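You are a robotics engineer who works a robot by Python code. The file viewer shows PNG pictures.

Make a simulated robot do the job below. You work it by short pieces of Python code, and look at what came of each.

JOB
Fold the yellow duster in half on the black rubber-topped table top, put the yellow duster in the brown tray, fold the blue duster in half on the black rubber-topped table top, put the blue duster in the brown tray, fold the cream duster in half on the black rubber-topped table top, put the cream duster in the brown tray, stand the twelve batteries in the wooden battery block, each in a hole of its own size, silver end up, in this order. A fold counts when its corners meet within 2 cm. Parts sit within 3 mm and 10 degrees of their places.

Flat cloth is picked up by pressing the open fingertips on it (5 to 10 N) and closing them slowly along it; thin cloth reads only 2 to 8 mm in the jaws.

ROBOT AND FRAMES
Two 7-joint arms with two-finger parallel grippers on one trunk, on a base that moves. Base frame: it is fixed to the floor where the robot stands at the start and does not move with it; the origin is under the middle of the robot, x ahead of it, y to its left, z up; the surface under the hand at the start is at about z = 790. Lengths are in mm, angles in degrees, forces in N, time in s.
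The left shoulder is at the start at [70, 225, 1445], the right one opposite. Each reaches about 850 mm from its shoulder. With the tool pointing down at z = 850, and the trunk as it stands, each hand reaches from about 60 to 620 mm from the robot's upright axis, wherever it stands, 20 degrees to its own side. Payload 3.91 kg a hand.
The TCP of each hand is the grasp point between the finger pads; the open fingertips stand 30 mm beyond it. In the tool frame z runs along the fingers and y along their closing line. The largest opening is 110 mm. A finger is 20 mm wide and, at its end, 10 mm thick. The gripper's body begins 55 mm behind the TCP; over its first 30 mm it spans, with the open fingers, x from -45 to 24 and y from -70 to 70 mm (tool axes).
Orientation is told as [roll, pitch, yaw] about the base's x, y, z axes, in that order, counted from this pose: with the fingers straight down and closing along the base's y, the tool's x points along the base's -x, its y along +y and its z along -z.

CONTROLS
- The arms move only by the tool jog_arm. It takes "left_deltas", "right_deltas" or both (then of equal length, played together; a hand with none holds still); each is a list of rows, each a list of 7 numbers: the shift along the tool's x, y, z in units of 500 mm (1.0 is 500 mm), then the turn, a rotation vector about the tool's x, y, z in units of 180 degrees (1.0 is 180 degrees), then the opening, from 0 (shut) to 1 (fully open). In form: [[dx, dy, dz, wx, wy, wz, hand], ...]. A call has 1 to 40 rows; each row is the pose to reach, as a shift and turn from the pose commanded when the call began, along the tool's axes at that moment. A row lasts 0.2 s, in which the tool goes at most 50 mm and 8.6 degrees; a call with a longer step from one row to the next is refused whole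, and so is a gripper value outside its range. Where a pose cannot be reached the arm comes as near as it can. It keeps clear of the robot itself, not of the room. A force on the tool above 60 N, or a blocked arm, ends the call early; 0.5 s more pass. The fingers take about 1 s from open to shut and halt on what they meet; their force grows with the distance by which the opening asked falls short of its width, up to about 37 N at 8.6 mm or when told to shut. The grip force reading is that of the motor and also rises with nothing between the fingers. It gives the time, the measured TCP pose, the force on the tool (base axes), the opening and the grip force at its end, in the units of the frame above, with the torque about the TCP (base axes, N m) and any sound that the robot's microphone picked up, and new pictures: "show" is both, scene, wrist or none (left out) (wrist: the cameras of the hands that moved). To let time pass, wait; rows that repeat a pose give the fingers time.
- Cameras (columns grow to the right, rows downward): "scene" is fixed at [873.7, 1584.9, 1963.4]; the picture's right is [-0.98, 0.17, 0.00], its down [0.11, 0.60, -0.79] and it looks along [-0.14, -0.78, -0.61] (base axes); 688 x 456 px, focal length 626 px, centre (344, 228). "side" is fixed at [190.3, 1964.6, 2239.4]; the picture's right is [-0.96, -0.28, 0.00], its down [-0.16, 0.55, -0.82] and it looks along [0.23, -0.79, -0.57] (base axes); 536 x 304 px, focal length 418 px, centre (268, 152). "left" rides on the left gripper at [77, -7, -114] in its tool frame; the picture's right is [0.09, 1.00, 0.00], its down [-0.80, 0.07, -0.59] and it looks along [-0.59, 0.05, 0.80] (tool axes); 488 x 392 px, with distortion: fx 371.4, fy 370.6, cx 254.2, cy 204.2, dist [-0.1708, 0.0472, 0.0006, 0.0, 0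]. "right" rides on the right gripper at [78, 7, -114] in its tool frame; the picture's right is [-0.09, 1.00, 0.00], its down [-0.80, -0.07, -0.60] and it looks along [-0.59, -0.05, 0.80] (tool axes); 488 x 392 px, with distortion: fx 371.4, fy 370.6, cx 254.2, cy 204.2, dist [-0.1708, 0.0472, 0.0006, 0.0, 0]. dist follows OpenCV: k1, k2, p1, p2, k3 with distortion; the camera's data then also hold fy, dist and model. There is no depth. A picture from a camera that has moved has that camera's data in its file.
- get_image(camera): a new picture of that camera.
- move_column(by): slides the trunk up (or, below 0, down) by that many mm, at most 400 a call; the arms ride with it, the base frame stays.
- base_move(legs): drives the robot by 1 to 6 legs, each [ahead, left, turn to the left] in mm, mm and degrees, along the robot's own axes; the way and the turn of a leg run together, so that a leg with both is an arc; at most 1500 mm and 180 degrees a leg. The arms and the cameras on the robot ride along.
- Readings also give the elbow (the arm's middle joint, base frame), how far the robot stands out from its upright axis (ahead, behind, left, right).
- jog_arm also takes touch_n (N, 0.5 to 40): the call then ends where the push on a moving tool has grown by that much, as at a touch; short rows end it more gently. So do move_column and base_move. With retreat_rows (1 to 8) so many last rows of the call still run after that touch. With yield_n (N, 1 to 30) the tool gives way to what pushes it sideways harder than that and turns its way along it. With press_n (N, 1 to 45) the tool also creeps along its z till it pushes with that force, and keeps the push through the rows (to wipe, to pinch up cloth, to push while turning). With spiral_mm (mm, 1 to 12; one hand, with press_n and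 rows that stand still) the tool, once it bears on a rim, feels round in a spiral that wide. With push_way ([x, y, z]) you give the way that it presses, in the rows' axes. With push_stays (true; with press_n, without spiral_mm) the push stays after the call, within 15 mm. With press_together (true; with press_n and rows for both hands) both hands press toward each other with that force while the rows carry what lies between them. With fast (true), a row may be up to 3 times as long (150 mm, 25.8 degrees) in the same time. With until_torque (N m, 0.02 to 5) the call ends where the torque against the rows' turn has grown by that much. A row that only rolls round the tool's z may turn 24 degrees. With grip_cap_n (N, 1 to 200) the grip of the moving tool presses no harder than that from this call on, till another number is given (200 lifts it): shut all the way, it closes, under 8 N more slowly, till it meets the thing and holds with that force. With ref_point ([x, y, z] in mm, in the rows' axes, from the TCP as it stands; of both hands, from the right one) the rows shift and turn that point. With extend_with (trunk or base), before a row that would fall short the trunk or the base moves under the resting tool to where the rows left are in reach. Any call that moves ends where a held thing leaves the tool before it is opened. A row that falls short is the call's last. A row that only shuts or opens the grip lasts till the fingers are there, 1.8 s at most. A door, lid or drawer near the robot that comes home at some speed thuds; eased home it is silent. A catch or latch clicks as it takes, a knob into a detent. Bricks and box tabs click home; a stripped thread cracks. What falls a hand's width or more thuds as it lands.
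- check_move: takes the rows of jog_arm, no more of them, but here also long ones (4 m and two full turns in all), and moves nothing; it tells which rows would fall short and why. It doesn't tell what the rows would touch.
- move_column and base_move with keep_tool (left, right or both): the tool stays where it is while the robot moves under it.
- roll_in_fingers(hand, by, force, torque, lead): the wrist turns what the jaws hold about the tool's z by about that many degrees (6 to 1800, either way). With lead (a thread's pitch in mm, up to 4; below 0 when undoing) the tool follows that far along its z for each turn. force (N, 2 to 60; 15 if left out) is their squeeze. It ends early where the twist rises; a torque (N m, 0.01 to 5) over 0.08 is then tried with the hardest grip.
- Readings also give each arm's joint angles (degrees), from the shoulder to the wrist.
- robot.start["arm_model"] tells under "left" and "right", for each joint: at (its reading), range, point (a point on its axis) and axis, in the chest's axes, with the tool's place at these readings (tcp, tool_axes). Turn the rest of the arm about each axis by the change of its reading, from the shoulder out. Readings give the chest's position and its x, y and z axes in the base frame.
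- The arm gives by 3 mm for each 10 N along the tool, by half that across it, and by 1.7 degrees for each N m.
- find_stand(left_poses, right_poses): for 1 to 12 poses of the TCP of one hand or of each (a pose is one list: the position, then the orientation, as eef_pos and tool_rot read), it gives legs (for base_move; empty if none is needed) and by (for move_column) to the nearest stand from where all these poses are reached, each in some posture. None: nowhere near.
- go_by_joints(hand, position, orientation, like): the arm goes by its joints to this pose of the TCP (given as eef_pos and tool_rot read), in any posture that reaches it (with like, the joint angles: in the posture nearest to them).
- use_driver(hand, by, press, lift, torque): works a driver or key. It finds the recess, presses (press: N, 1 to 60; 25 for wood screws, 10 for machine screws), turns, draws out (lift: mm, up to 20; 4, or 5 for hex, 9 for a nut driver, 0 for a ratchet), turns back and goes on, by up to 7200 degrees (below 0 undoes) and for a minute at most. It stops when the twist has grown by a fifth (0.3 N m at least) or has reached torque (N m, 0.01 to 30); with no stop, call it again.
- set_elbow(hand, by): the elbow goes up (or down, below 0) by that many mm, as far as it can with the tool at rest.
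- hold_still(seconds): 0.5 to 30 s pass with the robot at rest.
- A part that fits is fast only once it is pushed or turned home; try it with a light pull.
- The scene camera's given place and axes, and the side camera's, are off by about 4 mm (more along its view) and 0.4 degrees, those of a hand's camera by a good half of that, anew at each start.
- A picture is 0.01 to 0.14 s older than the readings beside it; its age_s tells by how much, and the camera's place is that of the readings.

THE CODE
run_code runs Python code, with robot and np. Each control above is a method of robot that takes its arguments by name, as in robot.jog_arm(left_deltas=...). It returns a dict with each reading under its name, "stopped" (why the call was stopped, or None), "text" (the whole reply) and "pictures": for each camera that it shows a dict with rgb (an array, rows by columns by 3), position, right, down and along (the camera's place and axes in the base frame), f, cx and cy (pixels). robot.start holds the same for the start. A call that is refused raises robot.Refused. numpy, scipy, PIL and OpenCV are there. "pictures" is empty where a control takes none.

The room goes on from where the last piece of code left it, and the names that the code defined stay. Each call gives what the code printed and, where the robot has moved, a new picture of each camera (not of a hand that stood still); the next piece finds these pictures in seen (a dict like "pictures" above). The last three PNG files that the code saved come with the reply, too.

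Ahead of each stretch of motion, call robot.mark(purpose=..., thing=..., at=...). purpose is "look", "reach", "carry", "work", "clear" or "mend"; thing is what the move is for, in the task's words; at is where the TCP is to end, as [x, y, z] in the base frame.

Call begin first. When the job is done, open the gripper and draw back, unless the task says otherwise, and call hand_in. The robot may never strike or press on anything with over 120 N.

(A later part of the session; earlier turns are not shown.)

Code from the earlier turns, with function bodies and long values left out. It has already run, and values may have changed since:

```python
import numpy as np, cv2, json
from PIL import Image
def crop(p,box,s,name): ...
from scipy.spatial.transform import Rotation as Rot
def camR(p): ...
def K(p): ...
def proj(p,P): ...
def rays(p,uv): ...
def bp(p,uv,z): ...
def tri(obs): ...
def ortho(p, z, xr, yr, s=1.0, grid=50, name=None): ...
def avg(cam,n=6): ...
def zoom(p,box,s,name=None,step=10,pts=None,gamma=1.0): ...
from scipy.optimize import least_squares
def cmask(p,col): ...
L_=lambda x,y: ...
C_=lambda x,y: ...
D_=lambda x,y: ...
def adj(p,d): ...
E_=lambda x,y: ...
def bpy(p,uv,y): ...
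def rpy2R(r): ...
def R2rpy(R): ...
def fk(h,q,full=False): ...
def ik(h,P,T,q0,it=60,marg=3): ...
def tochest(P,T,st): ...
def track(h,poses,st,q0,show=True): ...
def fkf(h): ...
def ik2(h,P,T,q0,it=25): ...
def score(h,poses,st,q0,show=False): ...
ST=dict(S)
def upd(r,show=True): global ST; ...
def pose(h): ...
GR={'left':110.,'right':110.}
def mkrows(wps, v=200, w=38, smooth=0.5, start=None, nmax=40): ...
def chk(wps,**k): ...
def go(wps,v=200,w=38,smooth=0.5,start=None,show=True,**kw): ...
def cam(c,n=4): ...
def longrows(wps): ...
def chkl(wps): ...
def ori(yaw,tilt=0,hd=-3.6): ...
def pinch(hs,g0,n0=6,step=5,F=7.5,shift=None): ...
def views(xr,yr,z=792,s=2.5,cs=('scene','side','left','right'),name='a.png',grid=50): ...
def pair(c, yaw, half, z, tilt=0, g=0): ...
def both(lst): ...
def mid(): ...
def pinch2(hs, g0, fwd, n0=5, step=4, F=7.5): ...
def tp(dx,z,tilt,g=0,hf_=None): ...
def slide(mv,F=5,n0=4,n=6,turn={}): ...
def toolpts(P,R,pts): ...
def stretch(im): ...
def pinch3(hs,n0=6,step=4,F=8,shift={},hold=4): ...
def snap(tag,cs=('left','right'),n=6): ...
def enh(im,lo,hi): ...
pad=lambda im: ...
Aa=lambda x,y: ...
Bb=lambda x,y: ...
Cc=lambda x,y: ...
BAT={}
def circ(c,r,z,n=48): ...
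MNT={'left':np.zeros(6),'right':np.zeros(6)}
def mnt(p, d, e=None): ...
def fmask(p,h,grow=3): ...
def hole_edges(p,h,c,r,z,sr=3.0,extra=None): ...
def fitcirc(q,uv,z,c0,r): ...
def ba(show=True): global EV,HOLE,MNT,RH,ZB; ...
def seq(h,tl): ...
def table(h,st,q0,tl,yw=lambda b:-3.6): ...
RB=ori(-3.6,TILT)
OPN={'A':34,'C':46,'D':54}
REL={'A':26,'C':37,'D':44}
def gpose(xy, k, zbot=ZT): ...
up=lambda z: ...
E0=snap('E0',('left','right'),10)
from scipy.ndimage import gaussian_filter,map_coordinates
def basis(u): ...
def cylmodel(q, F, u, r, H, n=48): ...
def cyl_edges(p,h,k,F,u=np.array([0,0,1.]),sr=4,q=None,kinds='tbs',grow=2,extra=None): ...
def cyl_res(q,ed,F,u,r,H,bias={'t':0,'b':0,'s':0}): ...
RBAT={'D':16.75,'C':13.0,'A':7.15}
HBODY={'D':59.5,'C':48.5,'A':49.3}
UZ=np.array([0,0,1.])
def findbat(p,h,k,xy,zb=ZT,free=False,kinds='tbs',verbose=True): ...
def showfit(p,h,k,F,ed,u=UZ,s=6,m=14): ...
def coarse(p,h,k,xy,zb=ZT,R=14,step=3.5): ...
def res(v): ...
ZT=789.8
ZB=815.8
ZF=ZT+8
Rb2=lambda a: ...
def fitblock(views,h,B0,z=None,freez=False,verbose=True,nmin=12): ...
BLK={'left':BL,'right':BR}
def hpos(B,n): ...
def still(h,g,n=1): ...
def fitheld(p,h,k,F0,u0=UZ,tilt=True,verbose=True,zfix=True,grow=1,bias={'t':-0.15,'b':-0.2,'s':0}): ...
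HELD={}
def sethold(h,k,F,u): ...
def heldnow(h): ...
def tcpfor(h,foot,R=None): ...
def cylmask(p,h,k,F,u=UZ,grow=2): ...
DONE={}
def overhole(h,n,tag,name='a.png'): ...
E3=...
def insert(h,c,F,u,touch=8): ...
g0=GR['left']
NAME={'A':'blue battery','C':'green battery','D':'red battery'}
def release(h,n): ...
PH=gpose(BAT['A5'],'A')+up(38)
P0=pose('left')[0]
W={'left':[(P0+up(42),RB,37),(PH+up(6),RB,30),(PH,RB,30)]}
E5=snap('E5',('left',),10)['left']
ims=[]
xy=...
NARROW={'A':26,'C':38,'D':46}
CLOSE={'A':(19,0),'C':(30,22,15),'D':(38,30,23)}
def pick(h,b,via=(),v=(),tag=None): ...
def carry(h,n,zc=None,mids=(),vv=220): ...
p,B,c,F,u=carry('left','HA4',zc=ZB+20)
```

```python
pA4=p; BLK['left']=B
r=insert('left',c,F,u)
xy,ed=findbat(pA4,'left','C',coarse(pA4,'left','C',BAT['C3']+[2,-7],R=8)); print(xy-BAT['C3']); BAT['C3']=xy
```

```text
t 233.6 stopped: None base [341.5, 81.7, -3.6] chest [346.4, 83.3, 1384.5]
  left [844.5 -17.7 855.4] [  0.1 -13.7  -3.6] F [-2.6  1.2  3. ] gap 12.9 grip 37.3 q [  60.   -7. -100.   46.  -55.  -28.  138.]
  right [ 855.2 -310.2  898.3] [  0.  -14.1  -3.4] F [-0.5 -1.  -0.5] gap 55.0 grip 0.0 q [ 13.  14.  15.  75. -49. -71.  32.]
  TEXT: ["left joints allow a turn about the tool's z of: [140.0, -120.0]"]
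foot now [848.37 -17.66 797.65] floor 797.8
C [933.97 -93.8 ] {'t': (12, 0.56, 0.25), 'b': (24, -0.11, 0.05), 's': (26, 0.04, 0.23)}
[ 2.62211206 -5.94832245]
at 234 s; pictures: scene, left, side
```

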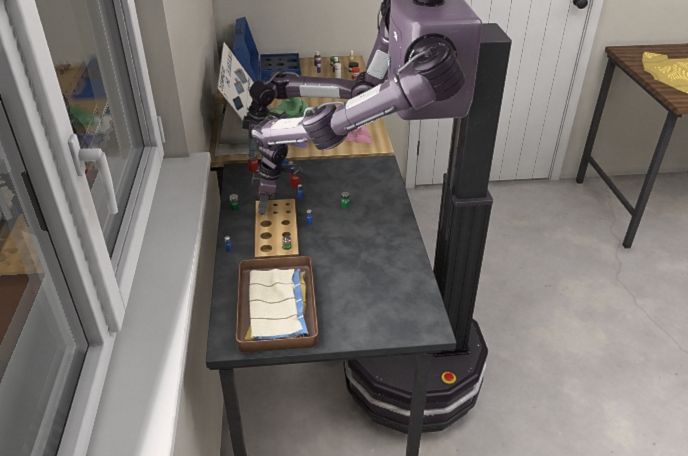

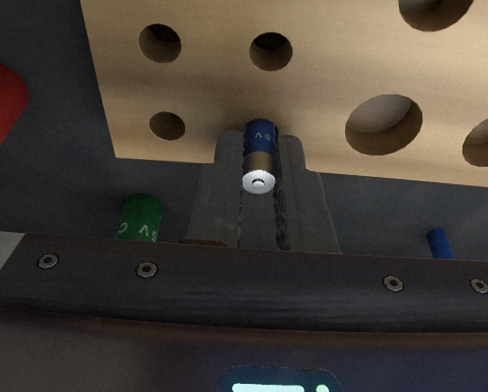

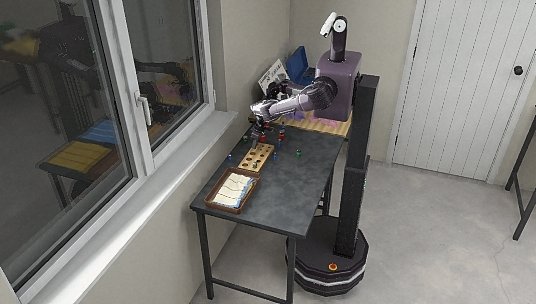

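```python
def via_to(h,b,rise=44,hov=38):
    P0=pose(h)[0]; k=b[0]; PH=gpose(BAT[b],k)+up(hov); kk=HELD[h][0]
    return [(P0+up(rise),RB,REL[kk]),(PH+up(3),RB,OPN[k])]
def prechk(h,W,v):
    g0=GR[h]; GR[h]=W[0][2]; c=robot.check_move(**mkrows({h:W},v=v,smooth=0.4)); GR[h]=g0; print(c['text']); return 'every row' in c['text']
V=via_to('left','A6')
if prechk('left',V+[(gpose(BAT['A6'],'A'),RB,26)],[130,200,90]):
    release('left','HA4')
    p=pick('left','A6',V,[130,200])
    p,B,c,F,u=carry('left','HA5',zc=ZB+20,mids=[np.r_[822,30,ZB+20]])
```

```text
every row is in reach
released; gap 25.9 t 234.7 None
t 238.8 stopped: None base [341.5, 81.7, -3.6] chest [347.1, 84.0, 1384.0]
  left [955.8 117.7 847.9] [  0.2 -14.1  -3.8] F [-0.9 -0.8  1.1] gap 13.0 grip 36.8 q [  63.    2. -101.   34.  -49.  -13.  120.]
  right [ 855.4 -310.2  898.2] [  0.  -14.1  -3.4] F [-3.5 -0.9 -0.8] gap 55.0 grip 0.0 q [ 13.  14.  16.  75. -49. -71.  32.]
  TEXT: ["left joints allow a turn about the tool's z of: [330.0, -160.0]"]
aim [955.6 118.  847.7]
A foot [959.99 117.55 789.8 ] lean deg [0.4  0.68] top [960.33 118.13 837.99] {'t': (10, -0.02, 0.05), 'b': (24, 0.0, 0.04), 's': (13, -0.1, 0.07)}
  in hand [10.09 -0.07 57.37]
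t 242.0 stopped: None base [341.5, 81.7, -3.6] chest [346.5, 83.3, 1383.8]
  left [804.2 -14.2 879.5] [ -0.2 -14.   -3.7] F [-2.   1.4  0.9] gap 13.0 grip 36.4 q [  62.   -1. -100.   63.  -61.  -33.  149.]
  right [ 855.4 -310.2  898.2] [  0.  -14.1  -3.4] F [-2.1 -1.2 -0.9] gap 55.0 grip 0.0 q [ 13.  14.  16.  75. -49. -71.  32.]
  TEXT: ["left joints allow a turn about the tool's z of: [360.0, -140.0]"]
aim [804.6 -14.6 879.9]
A foot [807.98 -14.68 821.39] lean deg [1.29 0.75] top [809.07 -14.05 869.57] {'t': (15, -0.04, 0.07), 'b': (24, 0.01, 0.07), 's': (12, -0.25, 0.08)}
   foot moved in hand [-0.28  0.05 -0.  ]
left block [782.2   42.01  -3.94   0.   815.8 ] rms 0.22 [('HD1', [-0.1, -0.2]), ('HD2', [-0.4, -0.5]), ('HC1', [0.0, 0.0]), ('HC2', [-0.0, -0.3]), ('HA1', [-0.0, -0.0]), ('HA2', [0.1, 0.1]), ('HA3', [0.2, 0.2]), ('HA5', [-0.1, 0.0]), ('HA6', [0.1, 0.2])]
   hole by block [808.42 -14.81] by own rim [808.23 -14.8 ] 31 prior [808.7  -14.88]  hole - foot [ 0.34 -0.12]
at 242 s; pictures: scene, left, side, g.png, a.png
```

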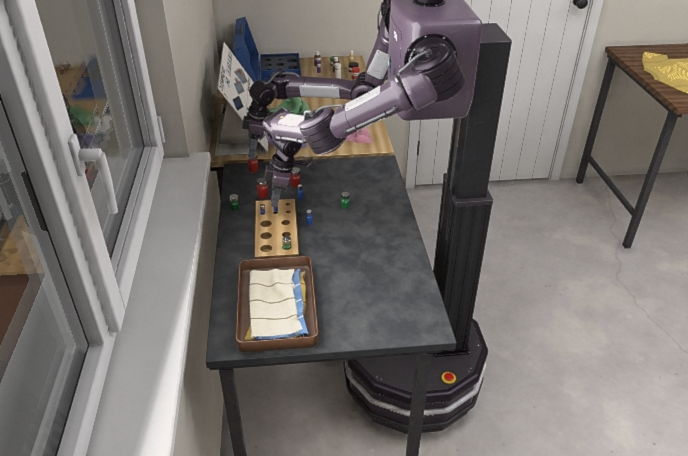

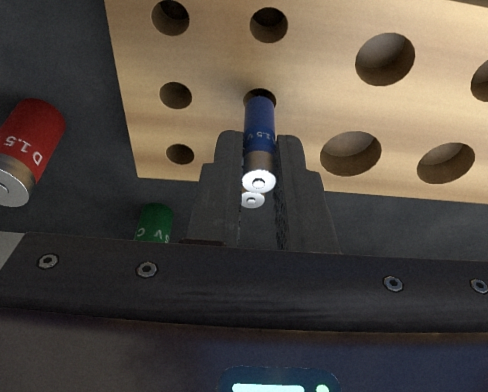

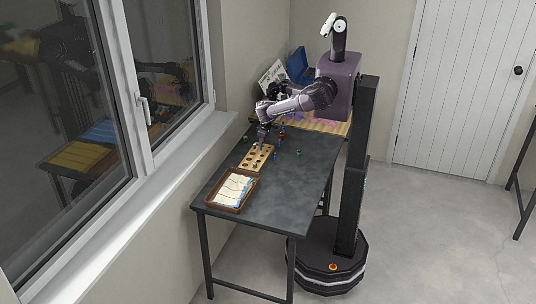

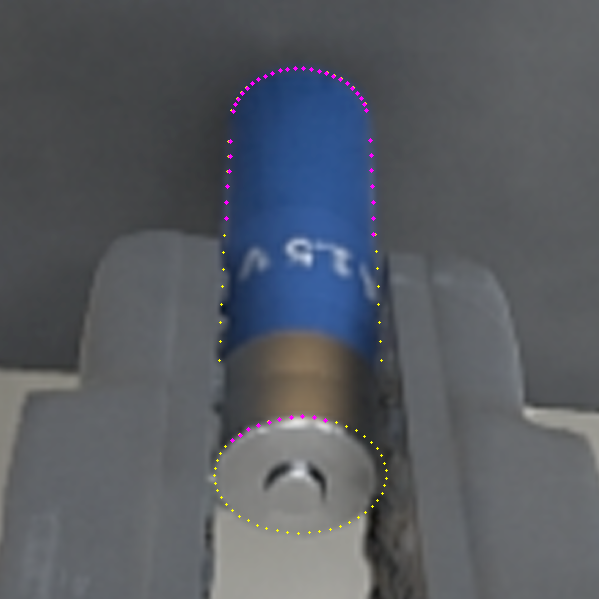

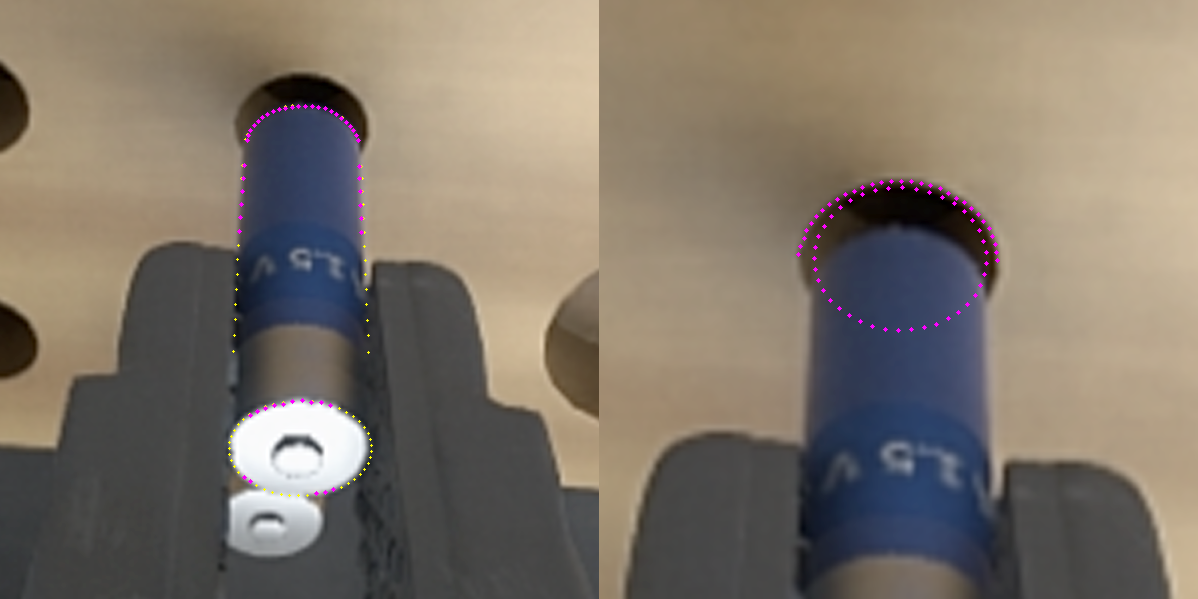

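```python
pA5=p; BLK['left']=B
r=insert('left',c,F,u)
assert r['stopped'] is None and heldnow('left')[1][2]<ZF+1.2
BAT['A1']=np.array([707.8,26.0])
V=via_to('left','A1')
if prechk('left',V+[(gpose(BAT['A1'],'A'),RB,26)],[130,180,90]):
    release('left','HA5')
    p=pick('left','A1',V,[130,180])
    p,B,c,F,u=carry('left','HA6',zc=ZB+18,vv=130)
xy,ed=findbat(pA5,'left','D',coarse(pA5,'left','D',BAT['D1']+[2,-7],R=8)); print(xy-BAT['D1']); BAT['D1']=xy
```

```text
t 243.9 stopped: None base [341.5, 81.7, -3.6] chest [346.6, 83.4, 1383.8]
  left [804.8 -14.1 855.3] [ -0.2 -14.   -3.7] F [ 1.7 -0.2  0.8] gap 13.0 grip 36.9 q [  60.   -3. -101.   58.  -57.  -33.  146.]
  right [ 855.5 -310.1  898.2] [  0.  -14.1  -3.4] F [-2.4 -1.1 -0.6] gap 55.0 grip 0.1 q [ 13.  14.  16.  75. -49. -71.  32.]
  TEXT: ["left joints allow a turn about the tool's z of: [350.0, -130.0]"]
foot now [808.58 -14.58 797.19] floor 797.8
every row is in reach
released; gap 25.9 t 244.7 None
t 248.1 stopped: None base [341.5, 81.7, -3.6] chest [345.6, 83.9, 1384.3]
  left [702.7  26.2 847.8] [  0.  -14.2  -3.2] F [ 0.8 -3.5  1.7] gap 13.0 grip 37.1 q [ 49.  10. -97.  82. -60. -50. 152.]
  right [ 855.2 -310.   898.2] [  0.  -14.1  -3.4] F [-1.4 -2.6  0.2] gap 55.0 grip 0.1 q [ 13.  14.  15.  74. -49. -71.  32.]
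  TEXT: ["left joints allow a turn about the tool's z of: [360.0, -170.0]"]
aim [703.2  26.3 847.7]
A foot [708.06  26.5  789.8 ] lean deg [ 0.35 -0.49] top [708.35  26.08 837.99] {'t': (22, -0.02, 0.08), 'b': (24, 0.0, 0.04), 's': (11, -0.12, 0.03)}
  in hand [ 9.06  0.59 57.54]
t 250.0 stopped: None base [341.5, 81.7, -3.6] chest [346.3, 83.5, 1384.4]
  left [763.6 -12.4 879.7] [  0.1 -14.1  -3.8] F [1.  0.1 0.1] gap 13.0 grip 36.5 q [ 54.   2. -91.  70. -65. -45. 148.]
  right [ 855.3 -310.1  898.3] [  0.  -14.1  -3.4] F [-0.8 -3.2  0.6] gap 55.0 grip 0.0 q [ 13.  14.  15.  75. -49. -71.  32.]
  TEXT: ["left joints allow a turn about the tool's z of: [200.0, -150.0]"]
aim [763.3 -12.4 879.8]
A foot [768.7  -12.15 821.68] lean deg [ 0.78 -0.37] top [769.36 -12.46 869.88] {'t': (15, -0.05, 0.11), 'b': (24, -0.0, 0.06), 's': (11, -0.25, 0.06)}
   foot moved in hand [-0.16 -0.09 -0.01]
left block [782.19  41.98  -3.82  -0.04 815.8 ] rms 0.31 [('HD1', [-0.2, -0.2]), ('HD2', [-0.3, -0.5]), ('HD3', [-0.4, -0.8]), ('HC1', [0.0, 0.1]), ('HC2', [-0.0, -0.3]), ('HA2', [0.1, 0.1]), ('HA3', [0.2, 0.3]), ('HA6', [0.0, 0.4])]
   hole by block [768.58 -12.16] by own rim [768.53 -11.79] 33 prior [768.47 -12.1 ]  hole - foot [-0.15  0.17]
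D [ 839.52 -154.94] {'t': (19, 0.14, 0.09), 'b': (24, -0.02, 0.05), 's': (19, -0.05, 0.15)}
[ 1.01681961 -7.38200895]
at 250 s; pictures: scene, left, side, g.png, a.png
```

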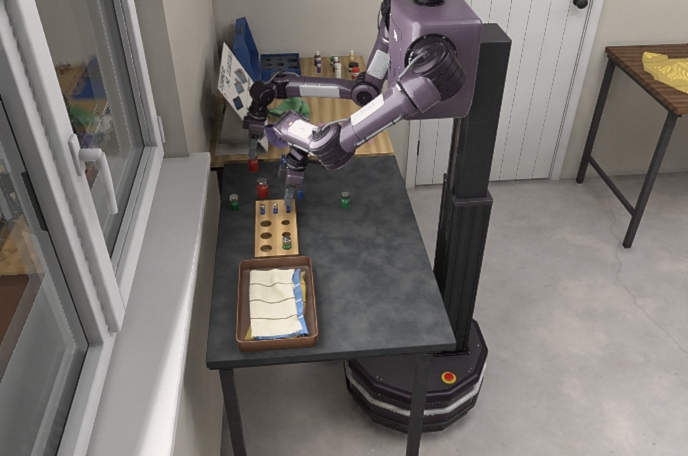

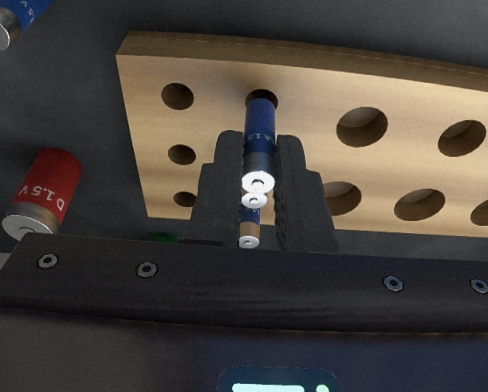

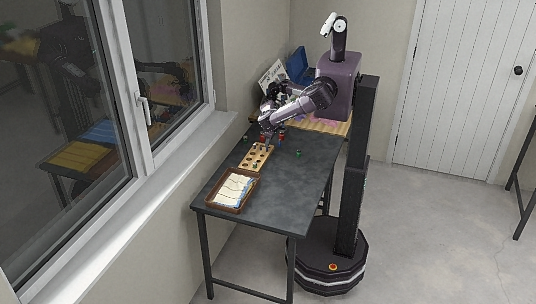

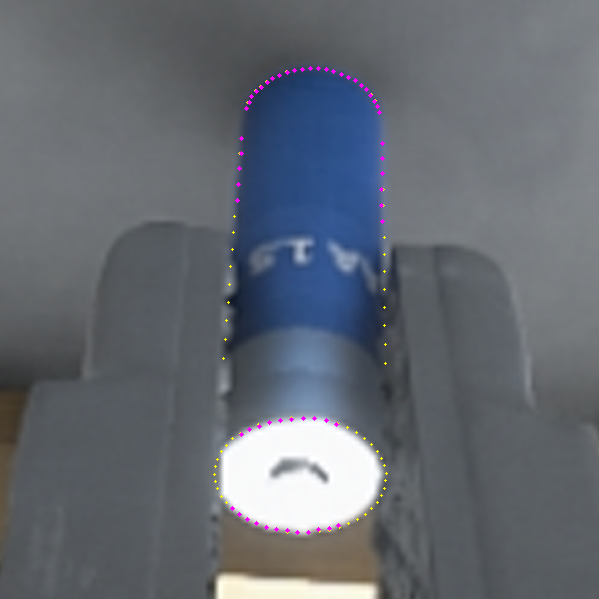

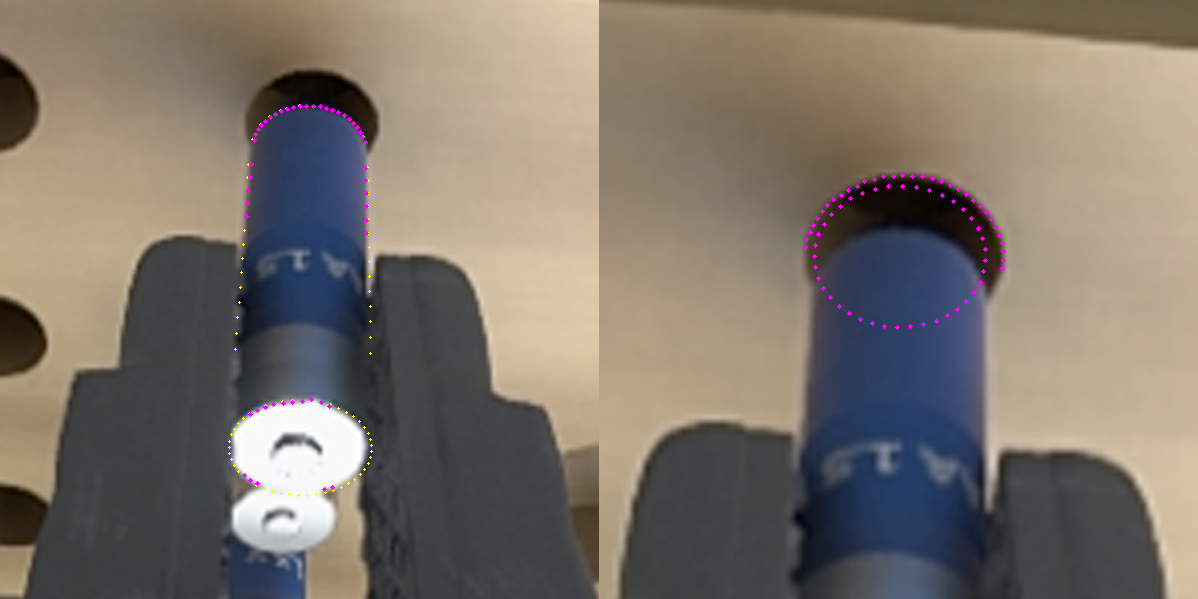

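```python
pA6=p; BLK['left']=B
r=insert('left',c+[0,0.1],F,u)
assert r['stopped'] is None and heldnow('left')[1][2]<ZF+1.2
ER=snap('ER',('right',),10)['right']
xy,ed=findbat(ER,'right','D',BAT['D3'],free=True)
F_,u_,ed=fitheld(ER,'right','D',np.r_[xy,ZT]); BAT['D3']=F_[:2]+u_[:2]*40
P0=pose('left')[0]; PARK=np.array([690,410,960.]); RP=ori(10,10)
PG=gpose(BAT['D3'],'D'); Pr=pose('right')[0]
g0=GR['left']; GR['left']=26
rl=mkrows({'left':[(P0+up(50),RB,26),(PARK,RP,50)]},v=[130,250],smooth=0.5)['left_deltas']; GR['left']=g0
rr=mkrows({'right':[(PG+up(28),RB,50),(PG,RB,46)]},v=[60,90],smooth=0.4)['right_deltas']
rr+=[rr[-1][:6]+[g/110] for g in CLOSE['D']]
print(len(rl),len(rr),PG)
rr=[[0,0,0,0,0,0,GR['right']/110]]*(len(rl)-len(rr))+rr
print(robot.check_move(left_deltas=rl,right_deltas=rr)['text'])
```

```text
t 251.9 stopped: None base [341.5, 81.7, -3.6] chest [346.0, 83.7, 1384.5]
  left [762.9 -12.8 855.9] [  0.1 -14.1  -3.8] F [0.7 1.1 3. ] gap 13.0 grip 36.9 q [ 52.   1. -94.  67. -59. -45. 144.]
  right [ 855.2 -310.   898.4] [  0.  -14.1  -3.4] F [-1.4 -3.7  0.7] gap 55.0 grip 0.1 q [ 13.  14.  15.  74. -49. -71.  32.]
  TEXT: ["left joints allow a turn about the tool's z of: [180.0, -150.0]"]
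foot now [768.   -12.55 797.88] floor 797.8
D [ 860.94 -320.87] {'t': (48, 0.04, 0.12), 'b': (24, -0.12, 0.09), 's': (28, 0.01, 0.22)}
   free x,y,r,H,topbias [ 861.21 -320.93   16.67   58.46    0.09] 0.14
D foot [ 861.34 -320.96  789.94] lean deg [-0.18  0.04] top [ 861.16 -320.92  848.94] {'t': (48, 0.15, 0.11), 'b': (24, 0.05, 0.09), 's': (28, 0.06, 0.21)}
14 9 [ 856.95925445 -320.66558696  855.70887179]
every row is in reach
at 252 s; pictures: scene, left, side
```

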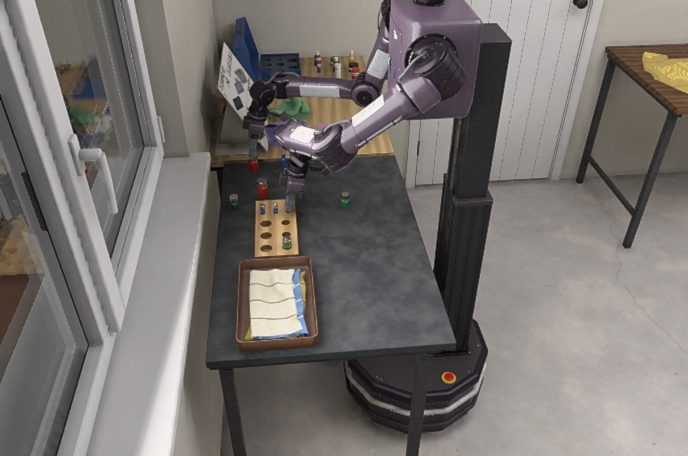

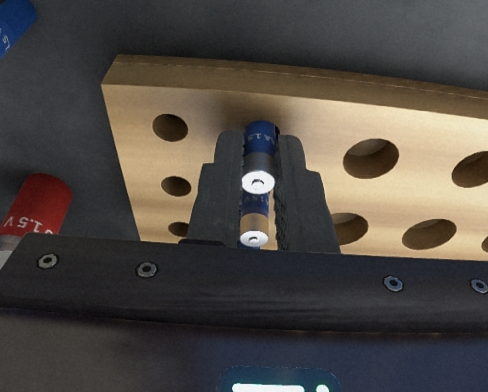

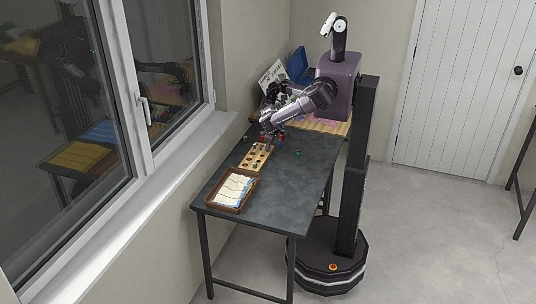

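```python
release('left','HA6')
rl=mkrows({'left':[(P0+up(50),RB,26),(PARK,RP,50)]},v=[130,250],smooth=0.5)['left_deltas']
rr=mkrows({'right':[(PG+up(33),RB,52),(PG,RB,46)]},v=[45,80],smooth=0.4)['right_deltas']
rr=[[0,0,0,0,0,0,GR['right']/110]]*(len(rl)-len(rr))+rr
rr+=[rr[-1][:6]+[g/110] for g in CLOSE['D']]; rl+=[rl[-1]]*3
robot.mark(purpose="reach",thing="red battery",at=PG.round().tolist())
r=robot.jog_arm(left_deltas=rl,right_deltas=rr); GR.update(left=50,right=23); upd(r); print(PG)
BIASH={'left':{'t':-0.15,'b':-0.2,'s':0},'right':{'t':0,'b':-0.2,'s':0}}
pD3=snap('gripD3',('right',),10)['right']
F,u,ed=fitheld(pD3,'right','D',np.r_[BAT['D3'],ZT],bias=BIASH['right']); sethold('right','D',F,u); print(HELD['right'])
Image.fromarray(showfit(pD3,'right','D',F,ed,u)).save('g.png')
EDS=[(mnt(p,MNT['right']),cyl_edges(p,'right','D',F,sr=2.5,grow=1)) for p in (ER,pD3)]
o=least_squares(lambda v:np.concatenate([cyl_res(q,ed,v[:3],UZ,v[3],v[4]-v[2],{'t':v[5],'b':v[6],'s':0}) for q,ed in EDS]),np.r_[F,16.6,849,0,0],loss='soft_l1',f_scale=0.2); print(o.x.round(2),o.fun.std())
```

```text
released; gap 26.1 t 252.7 None
t 257.9 stopped: None base [341.5, 81.7, -3.6] chest [345.3, 86.4, 1384.0]
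  left [690.1 411.5 958.5] [-2.6 -9.6 10.2] F [ 0.6 -1.8 -1.2] gap 51.1 grip 0.0 q [ 46.  87. -83. 122. -49. -25. 129.]
  right [ 857.1 -319.7  856.4] [  0.  -14.1  -3.8] F [-1.7 -2.2  0.4] gap 32.5 grip 35.7 q [ 14.  18.  10.  66. -41. -63.  28.]
  TEXT: ["left joints allow a turn about the tool's z of: [300.0, -40.0]", "right joints allow a turn about the tool's z of: [220.0, -300.0]"]
[ 856.95925445 -320.66558696  855.70887179]
D foot [ 862.59 -320.92  790.03] lean deg [-0.01  1.02] top [ 862.58 -319.86  849.02] {'t': (31, 0.2, 0.17), 'b': (24, 0.04, 0.07), 's': (16, 0.18, 0.07)}
('D', array([10.77691617, -0.85062712, 65.72206637]), array([-0.24221847,  0.01781016, -0.97005825]))
[ 857.06 -319.96  798.87   15.96  854.38    0.22    0.22] 0.22014070839837532
at 258 s; pictures: scene, right, left, side, g.png
```

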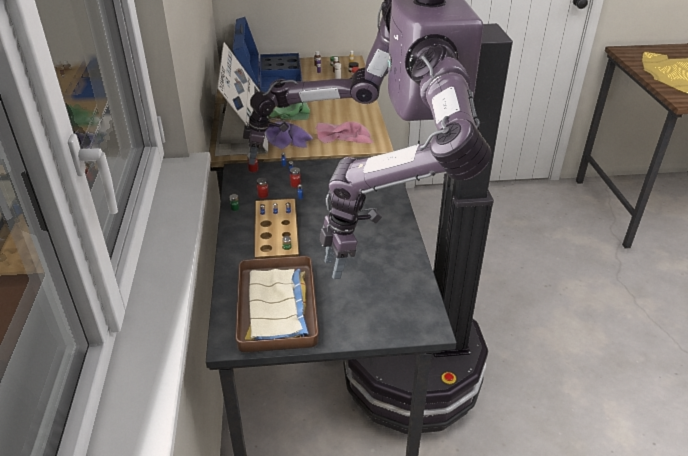

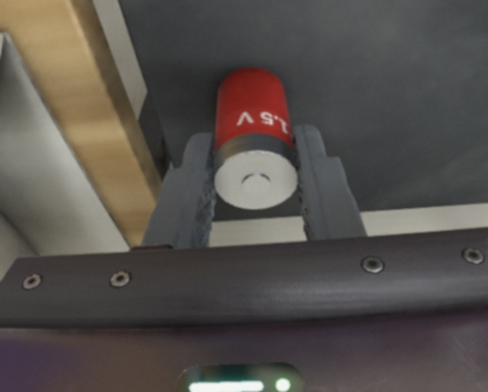

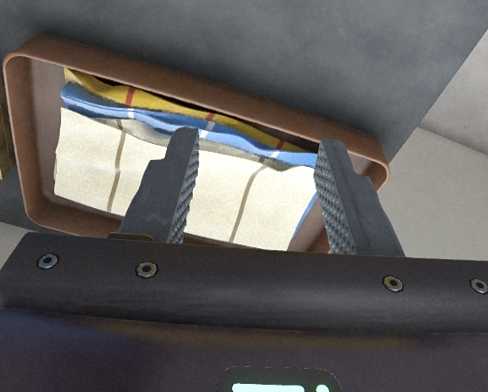

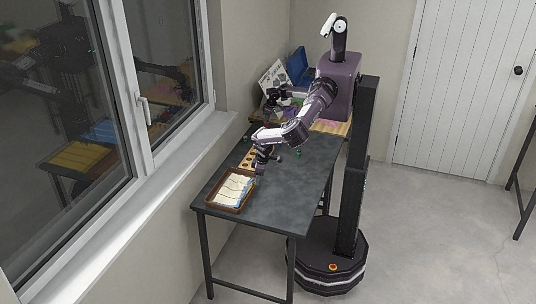

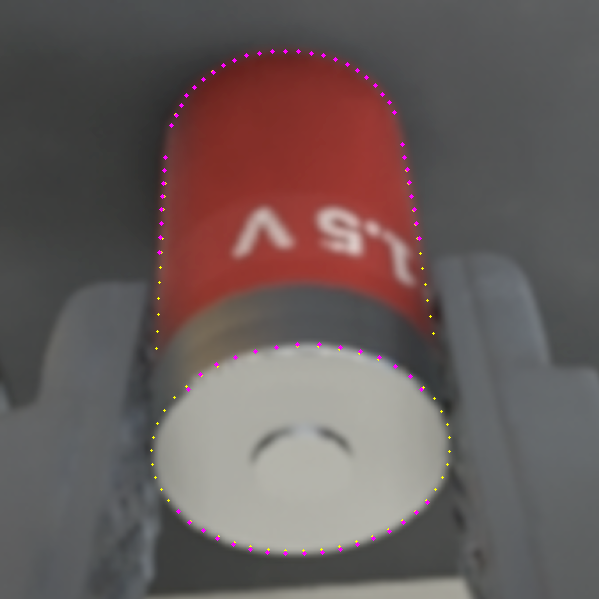

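```python
for p in (E0['right'],ER,pD3):
    q=mnt(p,MNT['right']); im=gaussian_filter(p['rgb'].astype(float).mean(2),0.6); out=[]
    for y in (-315,-310,-230,-220):
        xs=np.arange(900,975,0.05); uv=proj(q,np.c_[xs,np.full(len(xs),y),np.full(len(xs),ZT)]); g=np.gradient(map_coordinates(im,uv.T[::-1],order=3,prefilter=False)); j=g.argmax(); out.append((round(xs[j],2),uv[j].round().tolist()))
    print(p['tcp'][0],out)
# calibrate on the hover view, then fit the held battery with its height free
q=mnt(ER,MNT['right']); ed=EDS[0][1]
o=least_squares(lambda v:cyl_res(q,ed,np.r_[v[:2],ZT],UZ,16.75,v[2],{'t':v[3],'b':v[4],'s':v[4]}),np.r_[BAT['D3'],58.5,0,0],loss='soft_l1',f_scale=0.2); print(o.x.round(2),o.fun.std())
RBAT['D']=16.75; HBODY['D']=o.x[2]; bb={'t':o.x[3],'b':o.x[4],'s':o.x[4]}
for zf in (True,False): fitheld(pD3,'right','D',np.r_[BAT['D3'],ZT],bias=bb,zfix=zf)
fitheld(ER,'right','D',np.r_[BAT['D3'],ZT],bias=bb,zfix=False);
```

```text
[ 855.  -310.1  898.5] [(np.float64(965.5), [266.0, 177.0]), (np.float64(965.7), [272.0, 177.0]), (np.float64(962.25), [375.0, 162.0]), (np.float64(972.25), [386.0, 170.0])]
[ 855.2 -310.   898.4] [(np.float64(965.5), [266.0, 177.0]), (np.float64(965.6), [272.0, 177.0]), (np.float64(962.3), [375.0, 162.0]), (np.float64(972.2), [386.0, 170.0])]
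[ 857.1 -319.7  856.4] [(np.float64(902.45), [272.0, 152.0]), (np.float64(906.25), [281.0, 155.0]), (np.float64(971.75), [401.0, 209.0]), (np.float64(972.45), [415.0, 208.0])]
[ 861.67 -321.02   58.78   -0.01    0.  ] 0.1526098637019164
D foot [ 862.99 -321.    789.86] lean deg [0.04 1.09] top [ 863.04 -319.88  848.62] {'t': (30, 0.16, 0.15), 'b': (24, 0.03, 0.1), 's': (16, 0.09, 0.06)}
D foot [ 862.53 -320.94  790.71] lean deg [-0.31  1.13] top [ 862.22 -319.78  849.48] {'t': (30, 0.03, 0.12), 'b': (24, -0.0, 0.1), 's': (16, -0.01, 0.05)}
D foot [ 861.62 -321.03  790.01] lean deg [-0.21  0.05] top [ 861.41 -320.97  848.79] {'t': (48, -0.0, 0.08), 'b': (24, -0.0, 0.09), 's': (28, -0.02, 0.21)}
at 258 s; pictures: none, as the robot has not moved
```

```python
BIASH['right']={'t':0,'b':0,'s':0}
def fitheld(p,h,k,F0,u0=UZ,tilt=True,verbose=True,zw=0.6,grow=1,bias=None):
    q=mnt(p,MNT[h]); v=np.r_[F0,u0[:2]/u0[2]]; bias=BIASH[h] if bias is None else bias
    U=lambda v:np.r_[v[3:5],1]/np.linalg.norm(np.r_[v[3:5],1])
    for sr in (6,3,2.5):
        ed=cyl_edges(p,h,k,v[:3],U(v),sr=sr,grow=grow)
        rob=lambda r:np.sign(r)*0.2*np.sqrt(2*(np.sqrt(1+(r/0.2)**2)-1))
        o=least_squares(lambda v:np.r_[rob(cyl_res(q,ed,v[:3],U(v),RBAT[k],HBODY[k],bias)),(v[2]-F0[2])*zw,(v[3:5]-u0[:2]/u0[2])*(1 if tilt else 1e3)],v); v=o.x
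    if verbose:
        ks=np.array([e[0] for e in ed]); f=o.fun[:len(ed)]
        print(k,'foot',v[:3].round(2),'lean deg',np.degrees(v[3:5]).round(2),'top',(v[:3]+U(v)*HBODY[k]).round(2),{c:(int((ks==c).sum()),round(float(np.median(f[ks==c])),2),round(float(f[ks==c].std()),2)) for c in 'tbs' if (ks==c).any()})
    return v[:3],U(v),ed
F,u,ed=fitheld(pD3,'right','D',np.r_[BAT['D3'],ZT+0.3]); sethold('right','D',F,u)
p,B,c,F,u=carry('right','HD3',zc=868,vv=240)
```

```text
D foot [ 862.61 -320.95  790.56] lean deg [-0.23  1.13] top [ 862.37 -319.79  849.32] {'t': (30, 0.04, 0.1), 'b': (24, 0.0, 0.09), 's': (16, 0.01, 0.05)}
t 262.6 stopped: None base [341.5, 81.7, -3.6] chest [345.7, 88.9, 1384.5]
  left [690.1 411.6 958.4] [-2.7 -9.5 10.2] F [-0.7  0.5  1.6] gap 51.1 grip 0.0 q [ 46.  87. -83. 122. -49. -25. 129.]
  right [844.5 158.8 887.6] [ -0.1 -14.   -3.8] F [-0.7 -3.  -0.3] gap 32.5 grip 34.6 q [ 28.  -9. -49.  60. -19. -74.  68.]
  TEXT: ["right joints allow a turn about the tool's z of: [0.0, -320.0]"]
aim [844.6 159.4 887.7]
D foot [849.91 157.51 821.19] lean deg [0.54 1.12] top [850.47 158.65 879.96] {'t': (30, -0.01, 0.08), 'b': (24, 0.01, 0.06), 's': (17, -0.14, 0.08)}
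   foot moved in hand [ 0.02  0.06 -0.56]
right block [781.78  43.47  -3.97  -0.18 815.8 ] rms 0.17 [('HD1', [-0.0, 0.2]), ('HD2', [-0.0, -0.0]), ('HD3', [-0.2, -0.3]), ('HC2', [0.3, 0.0])]
   hole by block [849.88 159.03] by own rim [849.81 158.68] 28 prior [850.03 158.14]  hole - foot [-0.07  1.35]
at 263 s; pictures: scene, right, side, a.png
```

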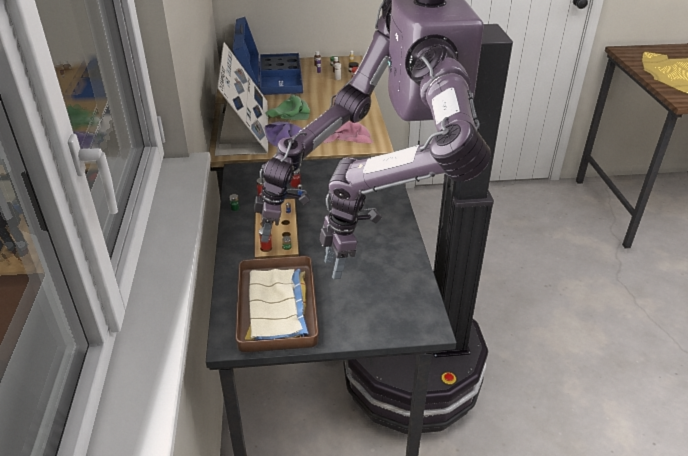

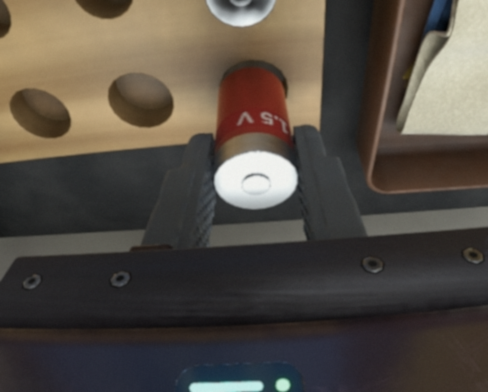

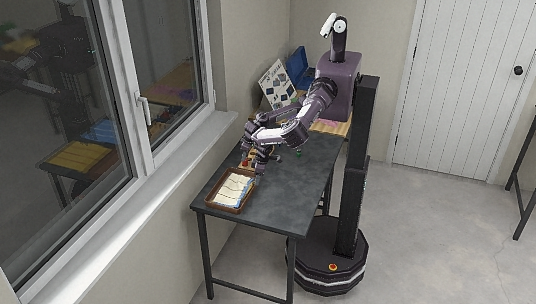

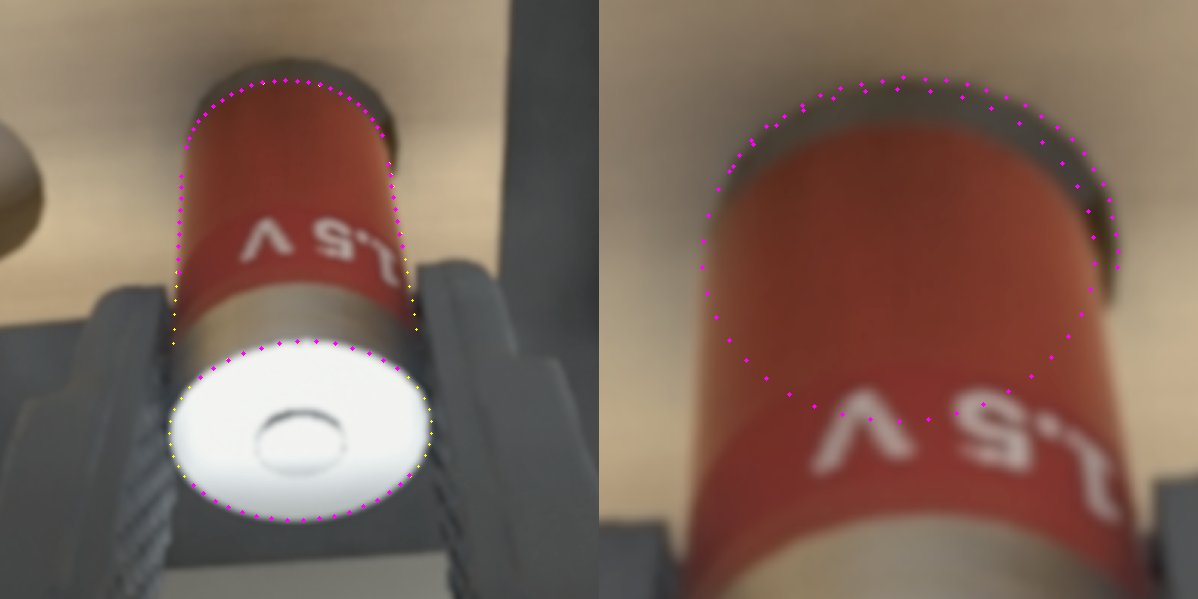

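```python
def insert(h,c,F,u,touch=8,straight=0.8):
    P,R=pose(h); uy=u[1]-(0.005 if h=='left' else 0)
    a=straight*uy if abs(uy)>0.012 else 0
    Q=Rot.from_rotvec([a,0,0]).as_matrix(); u2=Q@u; R2=Q@R
    F2=np.r_[c-u2[:2]*6,F[2]]; P2=F2-Q@(F-P)
    r=go({h:[(P2+up(-1.5),R2,GR[h]),(P2+up(ZF-0.4-F[2]),R2,GR[h])]},v=[10,25],smooth=0.2,touch_n=touch)
    k,F3,u3=heldnow(h); print('foot now',F3.round(2),'lean',np.degrees(u3[:2]).round(2),'floor',ZF)
    assert r['stopped'] is None and F3[2]<ZF+1.5
    return r
pHD3=p; BLK['right']=B
r=insert('right',c,F,u)
```

```text
t 264.3 stopped: None base [341.5, 81.7, -3.6] chest [345.7, 88.9, 1384.5]
  left [690.1 411.6 958.4] [-2.7 -9.5 10.2] F [0.3 1.6 1.5] gap 51.1 grip 0.1 q [ 46.  87. -83. 122. -49. -25. 129.]
  right [844.7 158.9 864.3] [  0.7 -14.   -4. ] F [-2.1  0.5 -3.5] gap 32.5 grip 34.9 q [ 28.  -9. -51.  55. -17. -70.  67.]
  TEXT: ["right joints allow a turn about the tool's z of: [0.0, -290.0]"]
foot now [850.17 158.5  797.89] lean [0.49 0.34] floor 797.8
at 264 s; pictures: scene, right, side
```

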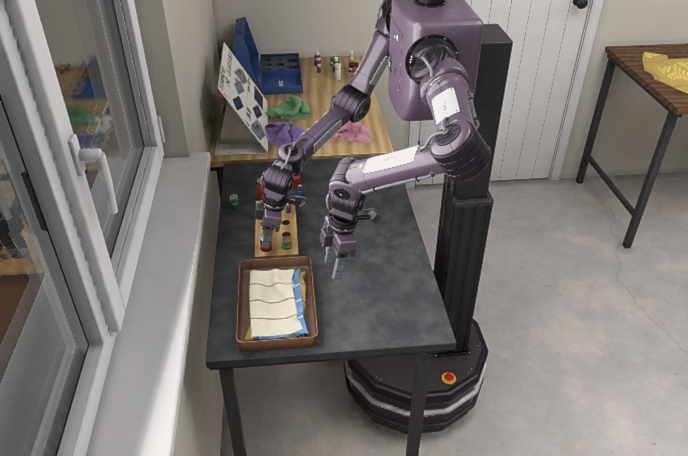

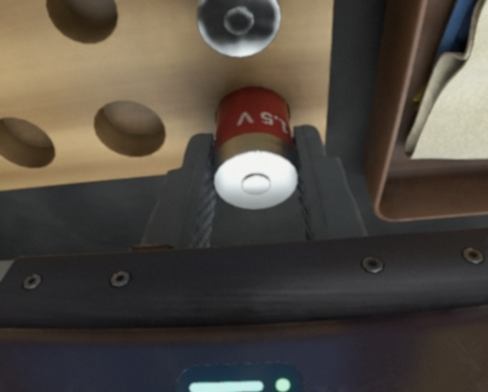

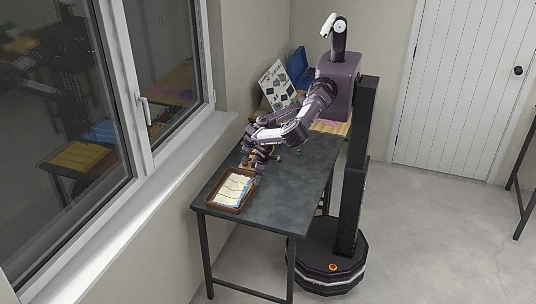

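```python
BAT['D1']=np.array([839.8,-154.5])
V=via_to('right','D1',rise=46,hov=42)
if prechk('right',V+[(gpose(BAT['D1'],'D'),RB,46)],[130,240,90]):
    release('right','HD3')
    pD1=pick('right','D1',V,[130,240])
    p,B,c,F,u=carry('right','HD2',zc=866)
```

```text
every row is in reach
released; gap 44.5 t 265.1 None
t 269.1 stopped: None base [341.5, 81.7, -3.6] chest [344.9, 87.2, 1384.3]
  left [690.  411.5 958.5] [-2.7 -9.6 10.2] F [-0.9  0.1  0.4] gap 51.1 grip 0.0 q [ 46.  87. -83. 122. -49. -25. 129.]
  right [ 835.5 -154.8  854.8] [  0.2 -13.8  -3.4] F [0.8 2.7 0.9] gap 32.4 grip 35.2 q [  8.  16. -13.  80. -38. -66.  50.]
  TEXT: ["right joints allow a turn about the tool's z of: [140.0, -320.0]"]
aim [ 835.5 -154.2  855.7]
D foot [ 839.31 -154.18  790.19] lean deg [ 0.11 -0.96] top [ 839.43 -155.17  848.96] {'t': (30, 0.06, 0.09), 'b': (24, 0.02, 0.07), 's': (16, -0.05, 0.07)}
  in hand [11.75  0.62 63.64]
t 272.3 stopped: None base [341.5, 81.7, -3.6] chest [345.5, 88.4, 1384.2]
  left [690.1 411.5 958.5] [-2.7 -9.6 10.2] F [-1.4 -1.  -1.2] gap 51.1 grip 0.1 q [ 46.  87. -83. 122. -49. -25. 129.]
  right [842.4  98.9 885.5] [  0.1 -14.2  -3.8] F [ 0.1 -0.7 -1.5] gap 32.2 grip 34.5 q [ 24.  -0. -45.  70. -26. -75.  70.]
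  TEXT: ["right joints allow a turn about the tool's z of: [90.0, -350.0]"]
aim [841.7  98.8 886.4]
D foot [846.58  99.31 820.59] lean deg [ 0.33 -0.85] top [846.91  98.45 879.36] {'t': (28, 0.0, 0.1), 'b': (24, 0.01, 0.07), 's': (16, -0.18, 0.11)}
   foot moved in hand [-0.09 -0.04 -0.33]
right block [781.65  43.45  -4.01  -0.12 815.8 ] rms 0.15 [('HD1', [-0.0, 0.1]), ('HD2', [-0.0, -0.2]), ('HC1', [0.2, 0.1])]
   hole by block [845.66  99.1 ] by own rim [845.64  98.88] 31 prior [845.74  99.17]  hole - foot [-0.93 -0.32]
at 272 s; pictures: scene, right, side, g.png, a.png
```

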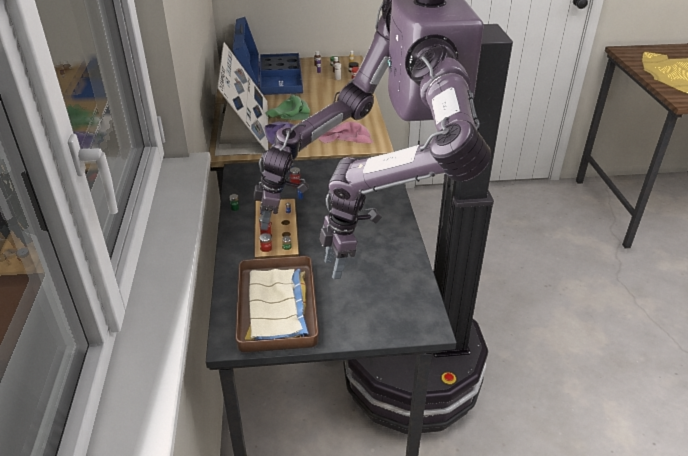

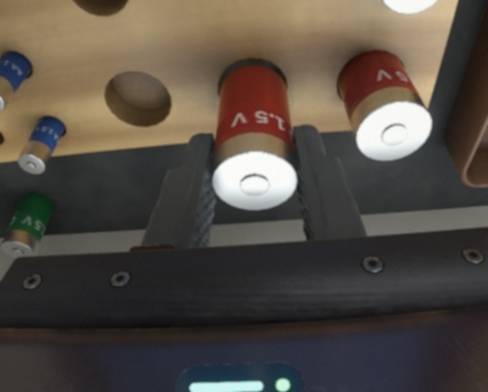

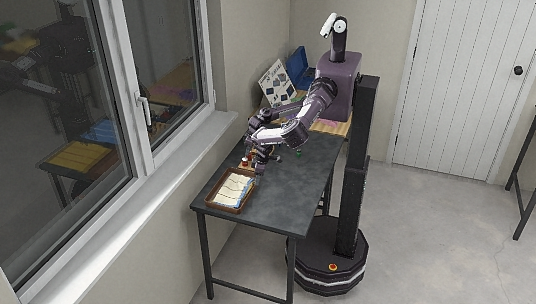

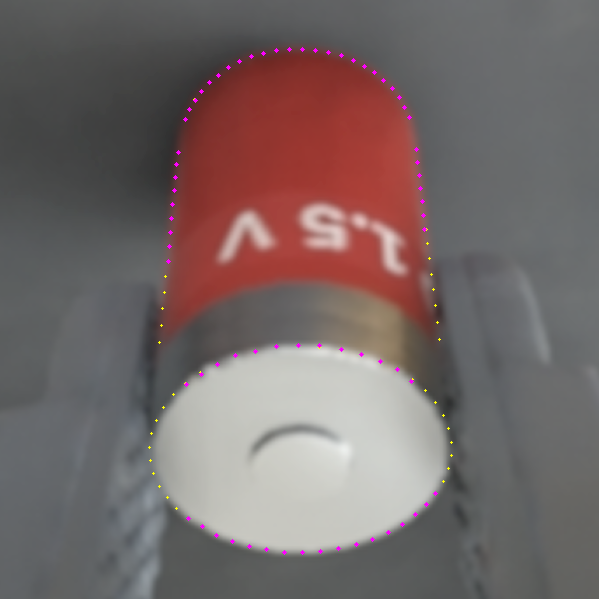

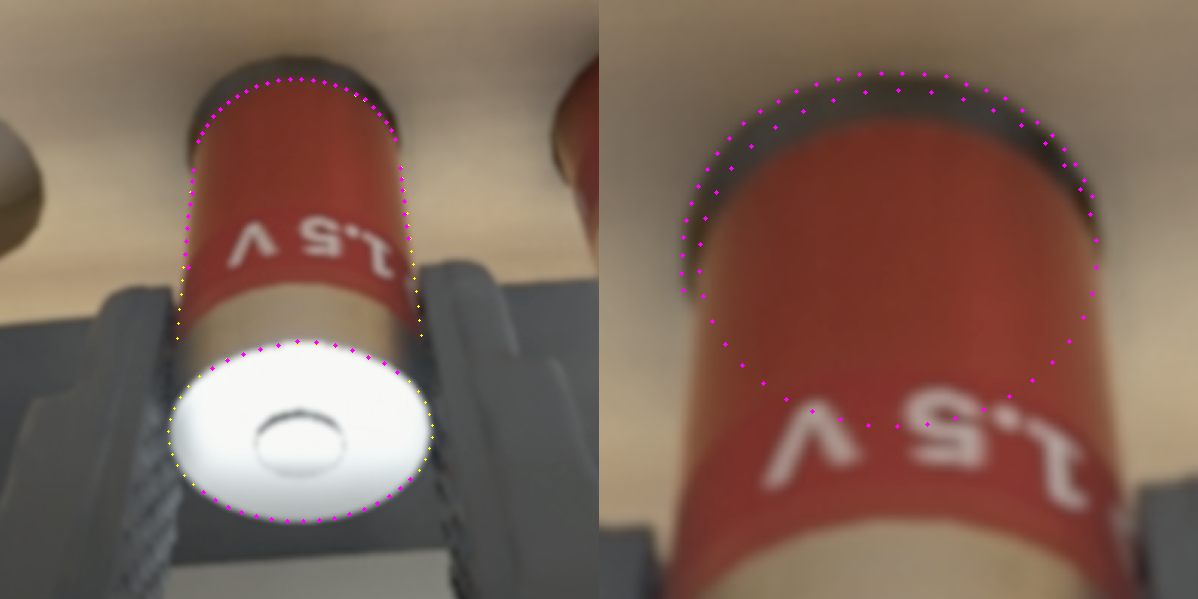

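```python
pHD2=p; BLK['right']=B
r=insert('right',c,F,u)
for b,d in dict(D2=(0,-8.5),A2=(0,-9),A3=(0,-9),A4=(0,-9.5),C2=(0,-6)).items(): BAT[b]=BAT[b]+d
def hover(h,b,n,rise=46,hov=42,others=(),mids=(),vv=240):
    V=via_to(h,b,rise,hov); V=[V[0]]+list(mids)+[V[1],(V[1][0]-up(3),RB,OPN[b[0]])]; v=[130]+[vv]*(len(mids)+1)+[80]
    assert prechk(h,V,v)
    release(h,n); robot.mark(purpose="reach",thing=NAME[b[0]],at=V[-1][0].round().tolist())
    go({h:V},v=v,smooth=0.4); p=snap('hover'+b,(h,),10)[h]; ims=[]
    for bb in (b,)+tuple(others):
        try:
            xy,ed=findbat(p,h,bb[0],coarse(p,h,bb[0],BAT[bb],R=8),verbose=False); F,u,ed=fitheld(p,h,bb[0],np.r_[xy,ZT],tilt=False,zw=5)
            print('   ',bb,'moved by',(F[:2]-BAT[bb]).round(1),len(ed)); ims.append(showfit(p,h,bb[0],F,ed))
            if len(ed)>45: BAT[bb]=F[:2]
        except Exception as e: print(bb,'not found',e)
    Image.fromarray(np.hstack(ims)).resize((400*len(ims),400)).save('a.png'); return p
pH=hover('right','D2','HD2',others=('A2','A3','A4'))
```

```text
t 274.2 stopped: None base [341.5, 81.7, -3.6] chest [345.6, 88.6, 1384.2]
  left [690.1 411.6 958.4] [-2.7 -9.5 10.2] F [-1.  -1.1 -0.9] gap 51.1 grip 0.1 q [ 46.  87. -83. 122. -49. -25. 129.]
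  right [841.7  99.1 862.9] [ -0.5 -14.1  -3.6] F [-1.5  2.1 -0.1] gap 32.2 grip 35.4 q [ 25.  -0. -48.  65. -24. -72.  70.]
  TEXT: ["right joints allow a turn about the tool's z of: [70.0, -350.0]"]
foot now [845.72  98.87 797.98] lean [ 0.46 -0.27] floor 797.8
every row is in reach
released; gap 44.2 t 275.0 None
t 278.4 stopped: None base [341.5, 81.7, -3.6] chest [344.1, 86.9, 1384.0]
  left [690.  411.3 958.5] [-2.7 -9.5 10.2] F [-1.  -0.6 -0.7] gap 51.1 grip 0.1 q [ 46.  87. -83. 122. -49. -25. 129.]
  right [ 720.1 -199.8  897.3] [ -0.1 -14.2  -3.4] F [-1.5  2.4  0.3] gap 54.3 grip 0.1 q [-14.  18.   5. 106. -58. -69.  60.]
  TEXT: ["right joints allow a turn about the tool's z of: [170.0, -290.0]"]
D foot [ 726.21 -198.97  789.78] lean deg [-0.  0.] top [ 726.21 -198.97  848.56] {'t': (48, -0.1, 0.11), 'b': (24, -0.05, 0.05), 's': (28, 0.0, 0.14)}
    D2 moved by [1.2 1.7] 100
A foot [ 718.71 -117.85  789.79] lean deg [-0. -0.] top [ 718.71 -117.85  837.99] {'t': (48, -0.04, 0.08), 'b': (24, -0.1, 0.12), 's': (25, -0.06, 0.15)}
    A2 moved by [-0.2  5. ] 97
A foot [ 732.36 -267.92  789.78] lean deg [-0.  0.] top [ 732.36 -267.92  837.98] {'t': (48, 0.01, 0.15), 'b': (24, -0.17, 0.05), 's': (28, 0.05, 0.15)}
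    A3 moved by [0.3 3.3] 100
A foot [ 752.63 -333.99  789.78] lean deg [-0.  0.] top [ 752.62 -333.99  837.98] {'t': (29, 0.24, 0.22), 'b': (24, -0.19, 0.07), 's': (28, 0.08, 0.14)}
    A4 moved by [-0.   0.5] 81
at 278 s; pictures: scene, right, side, a.png
```

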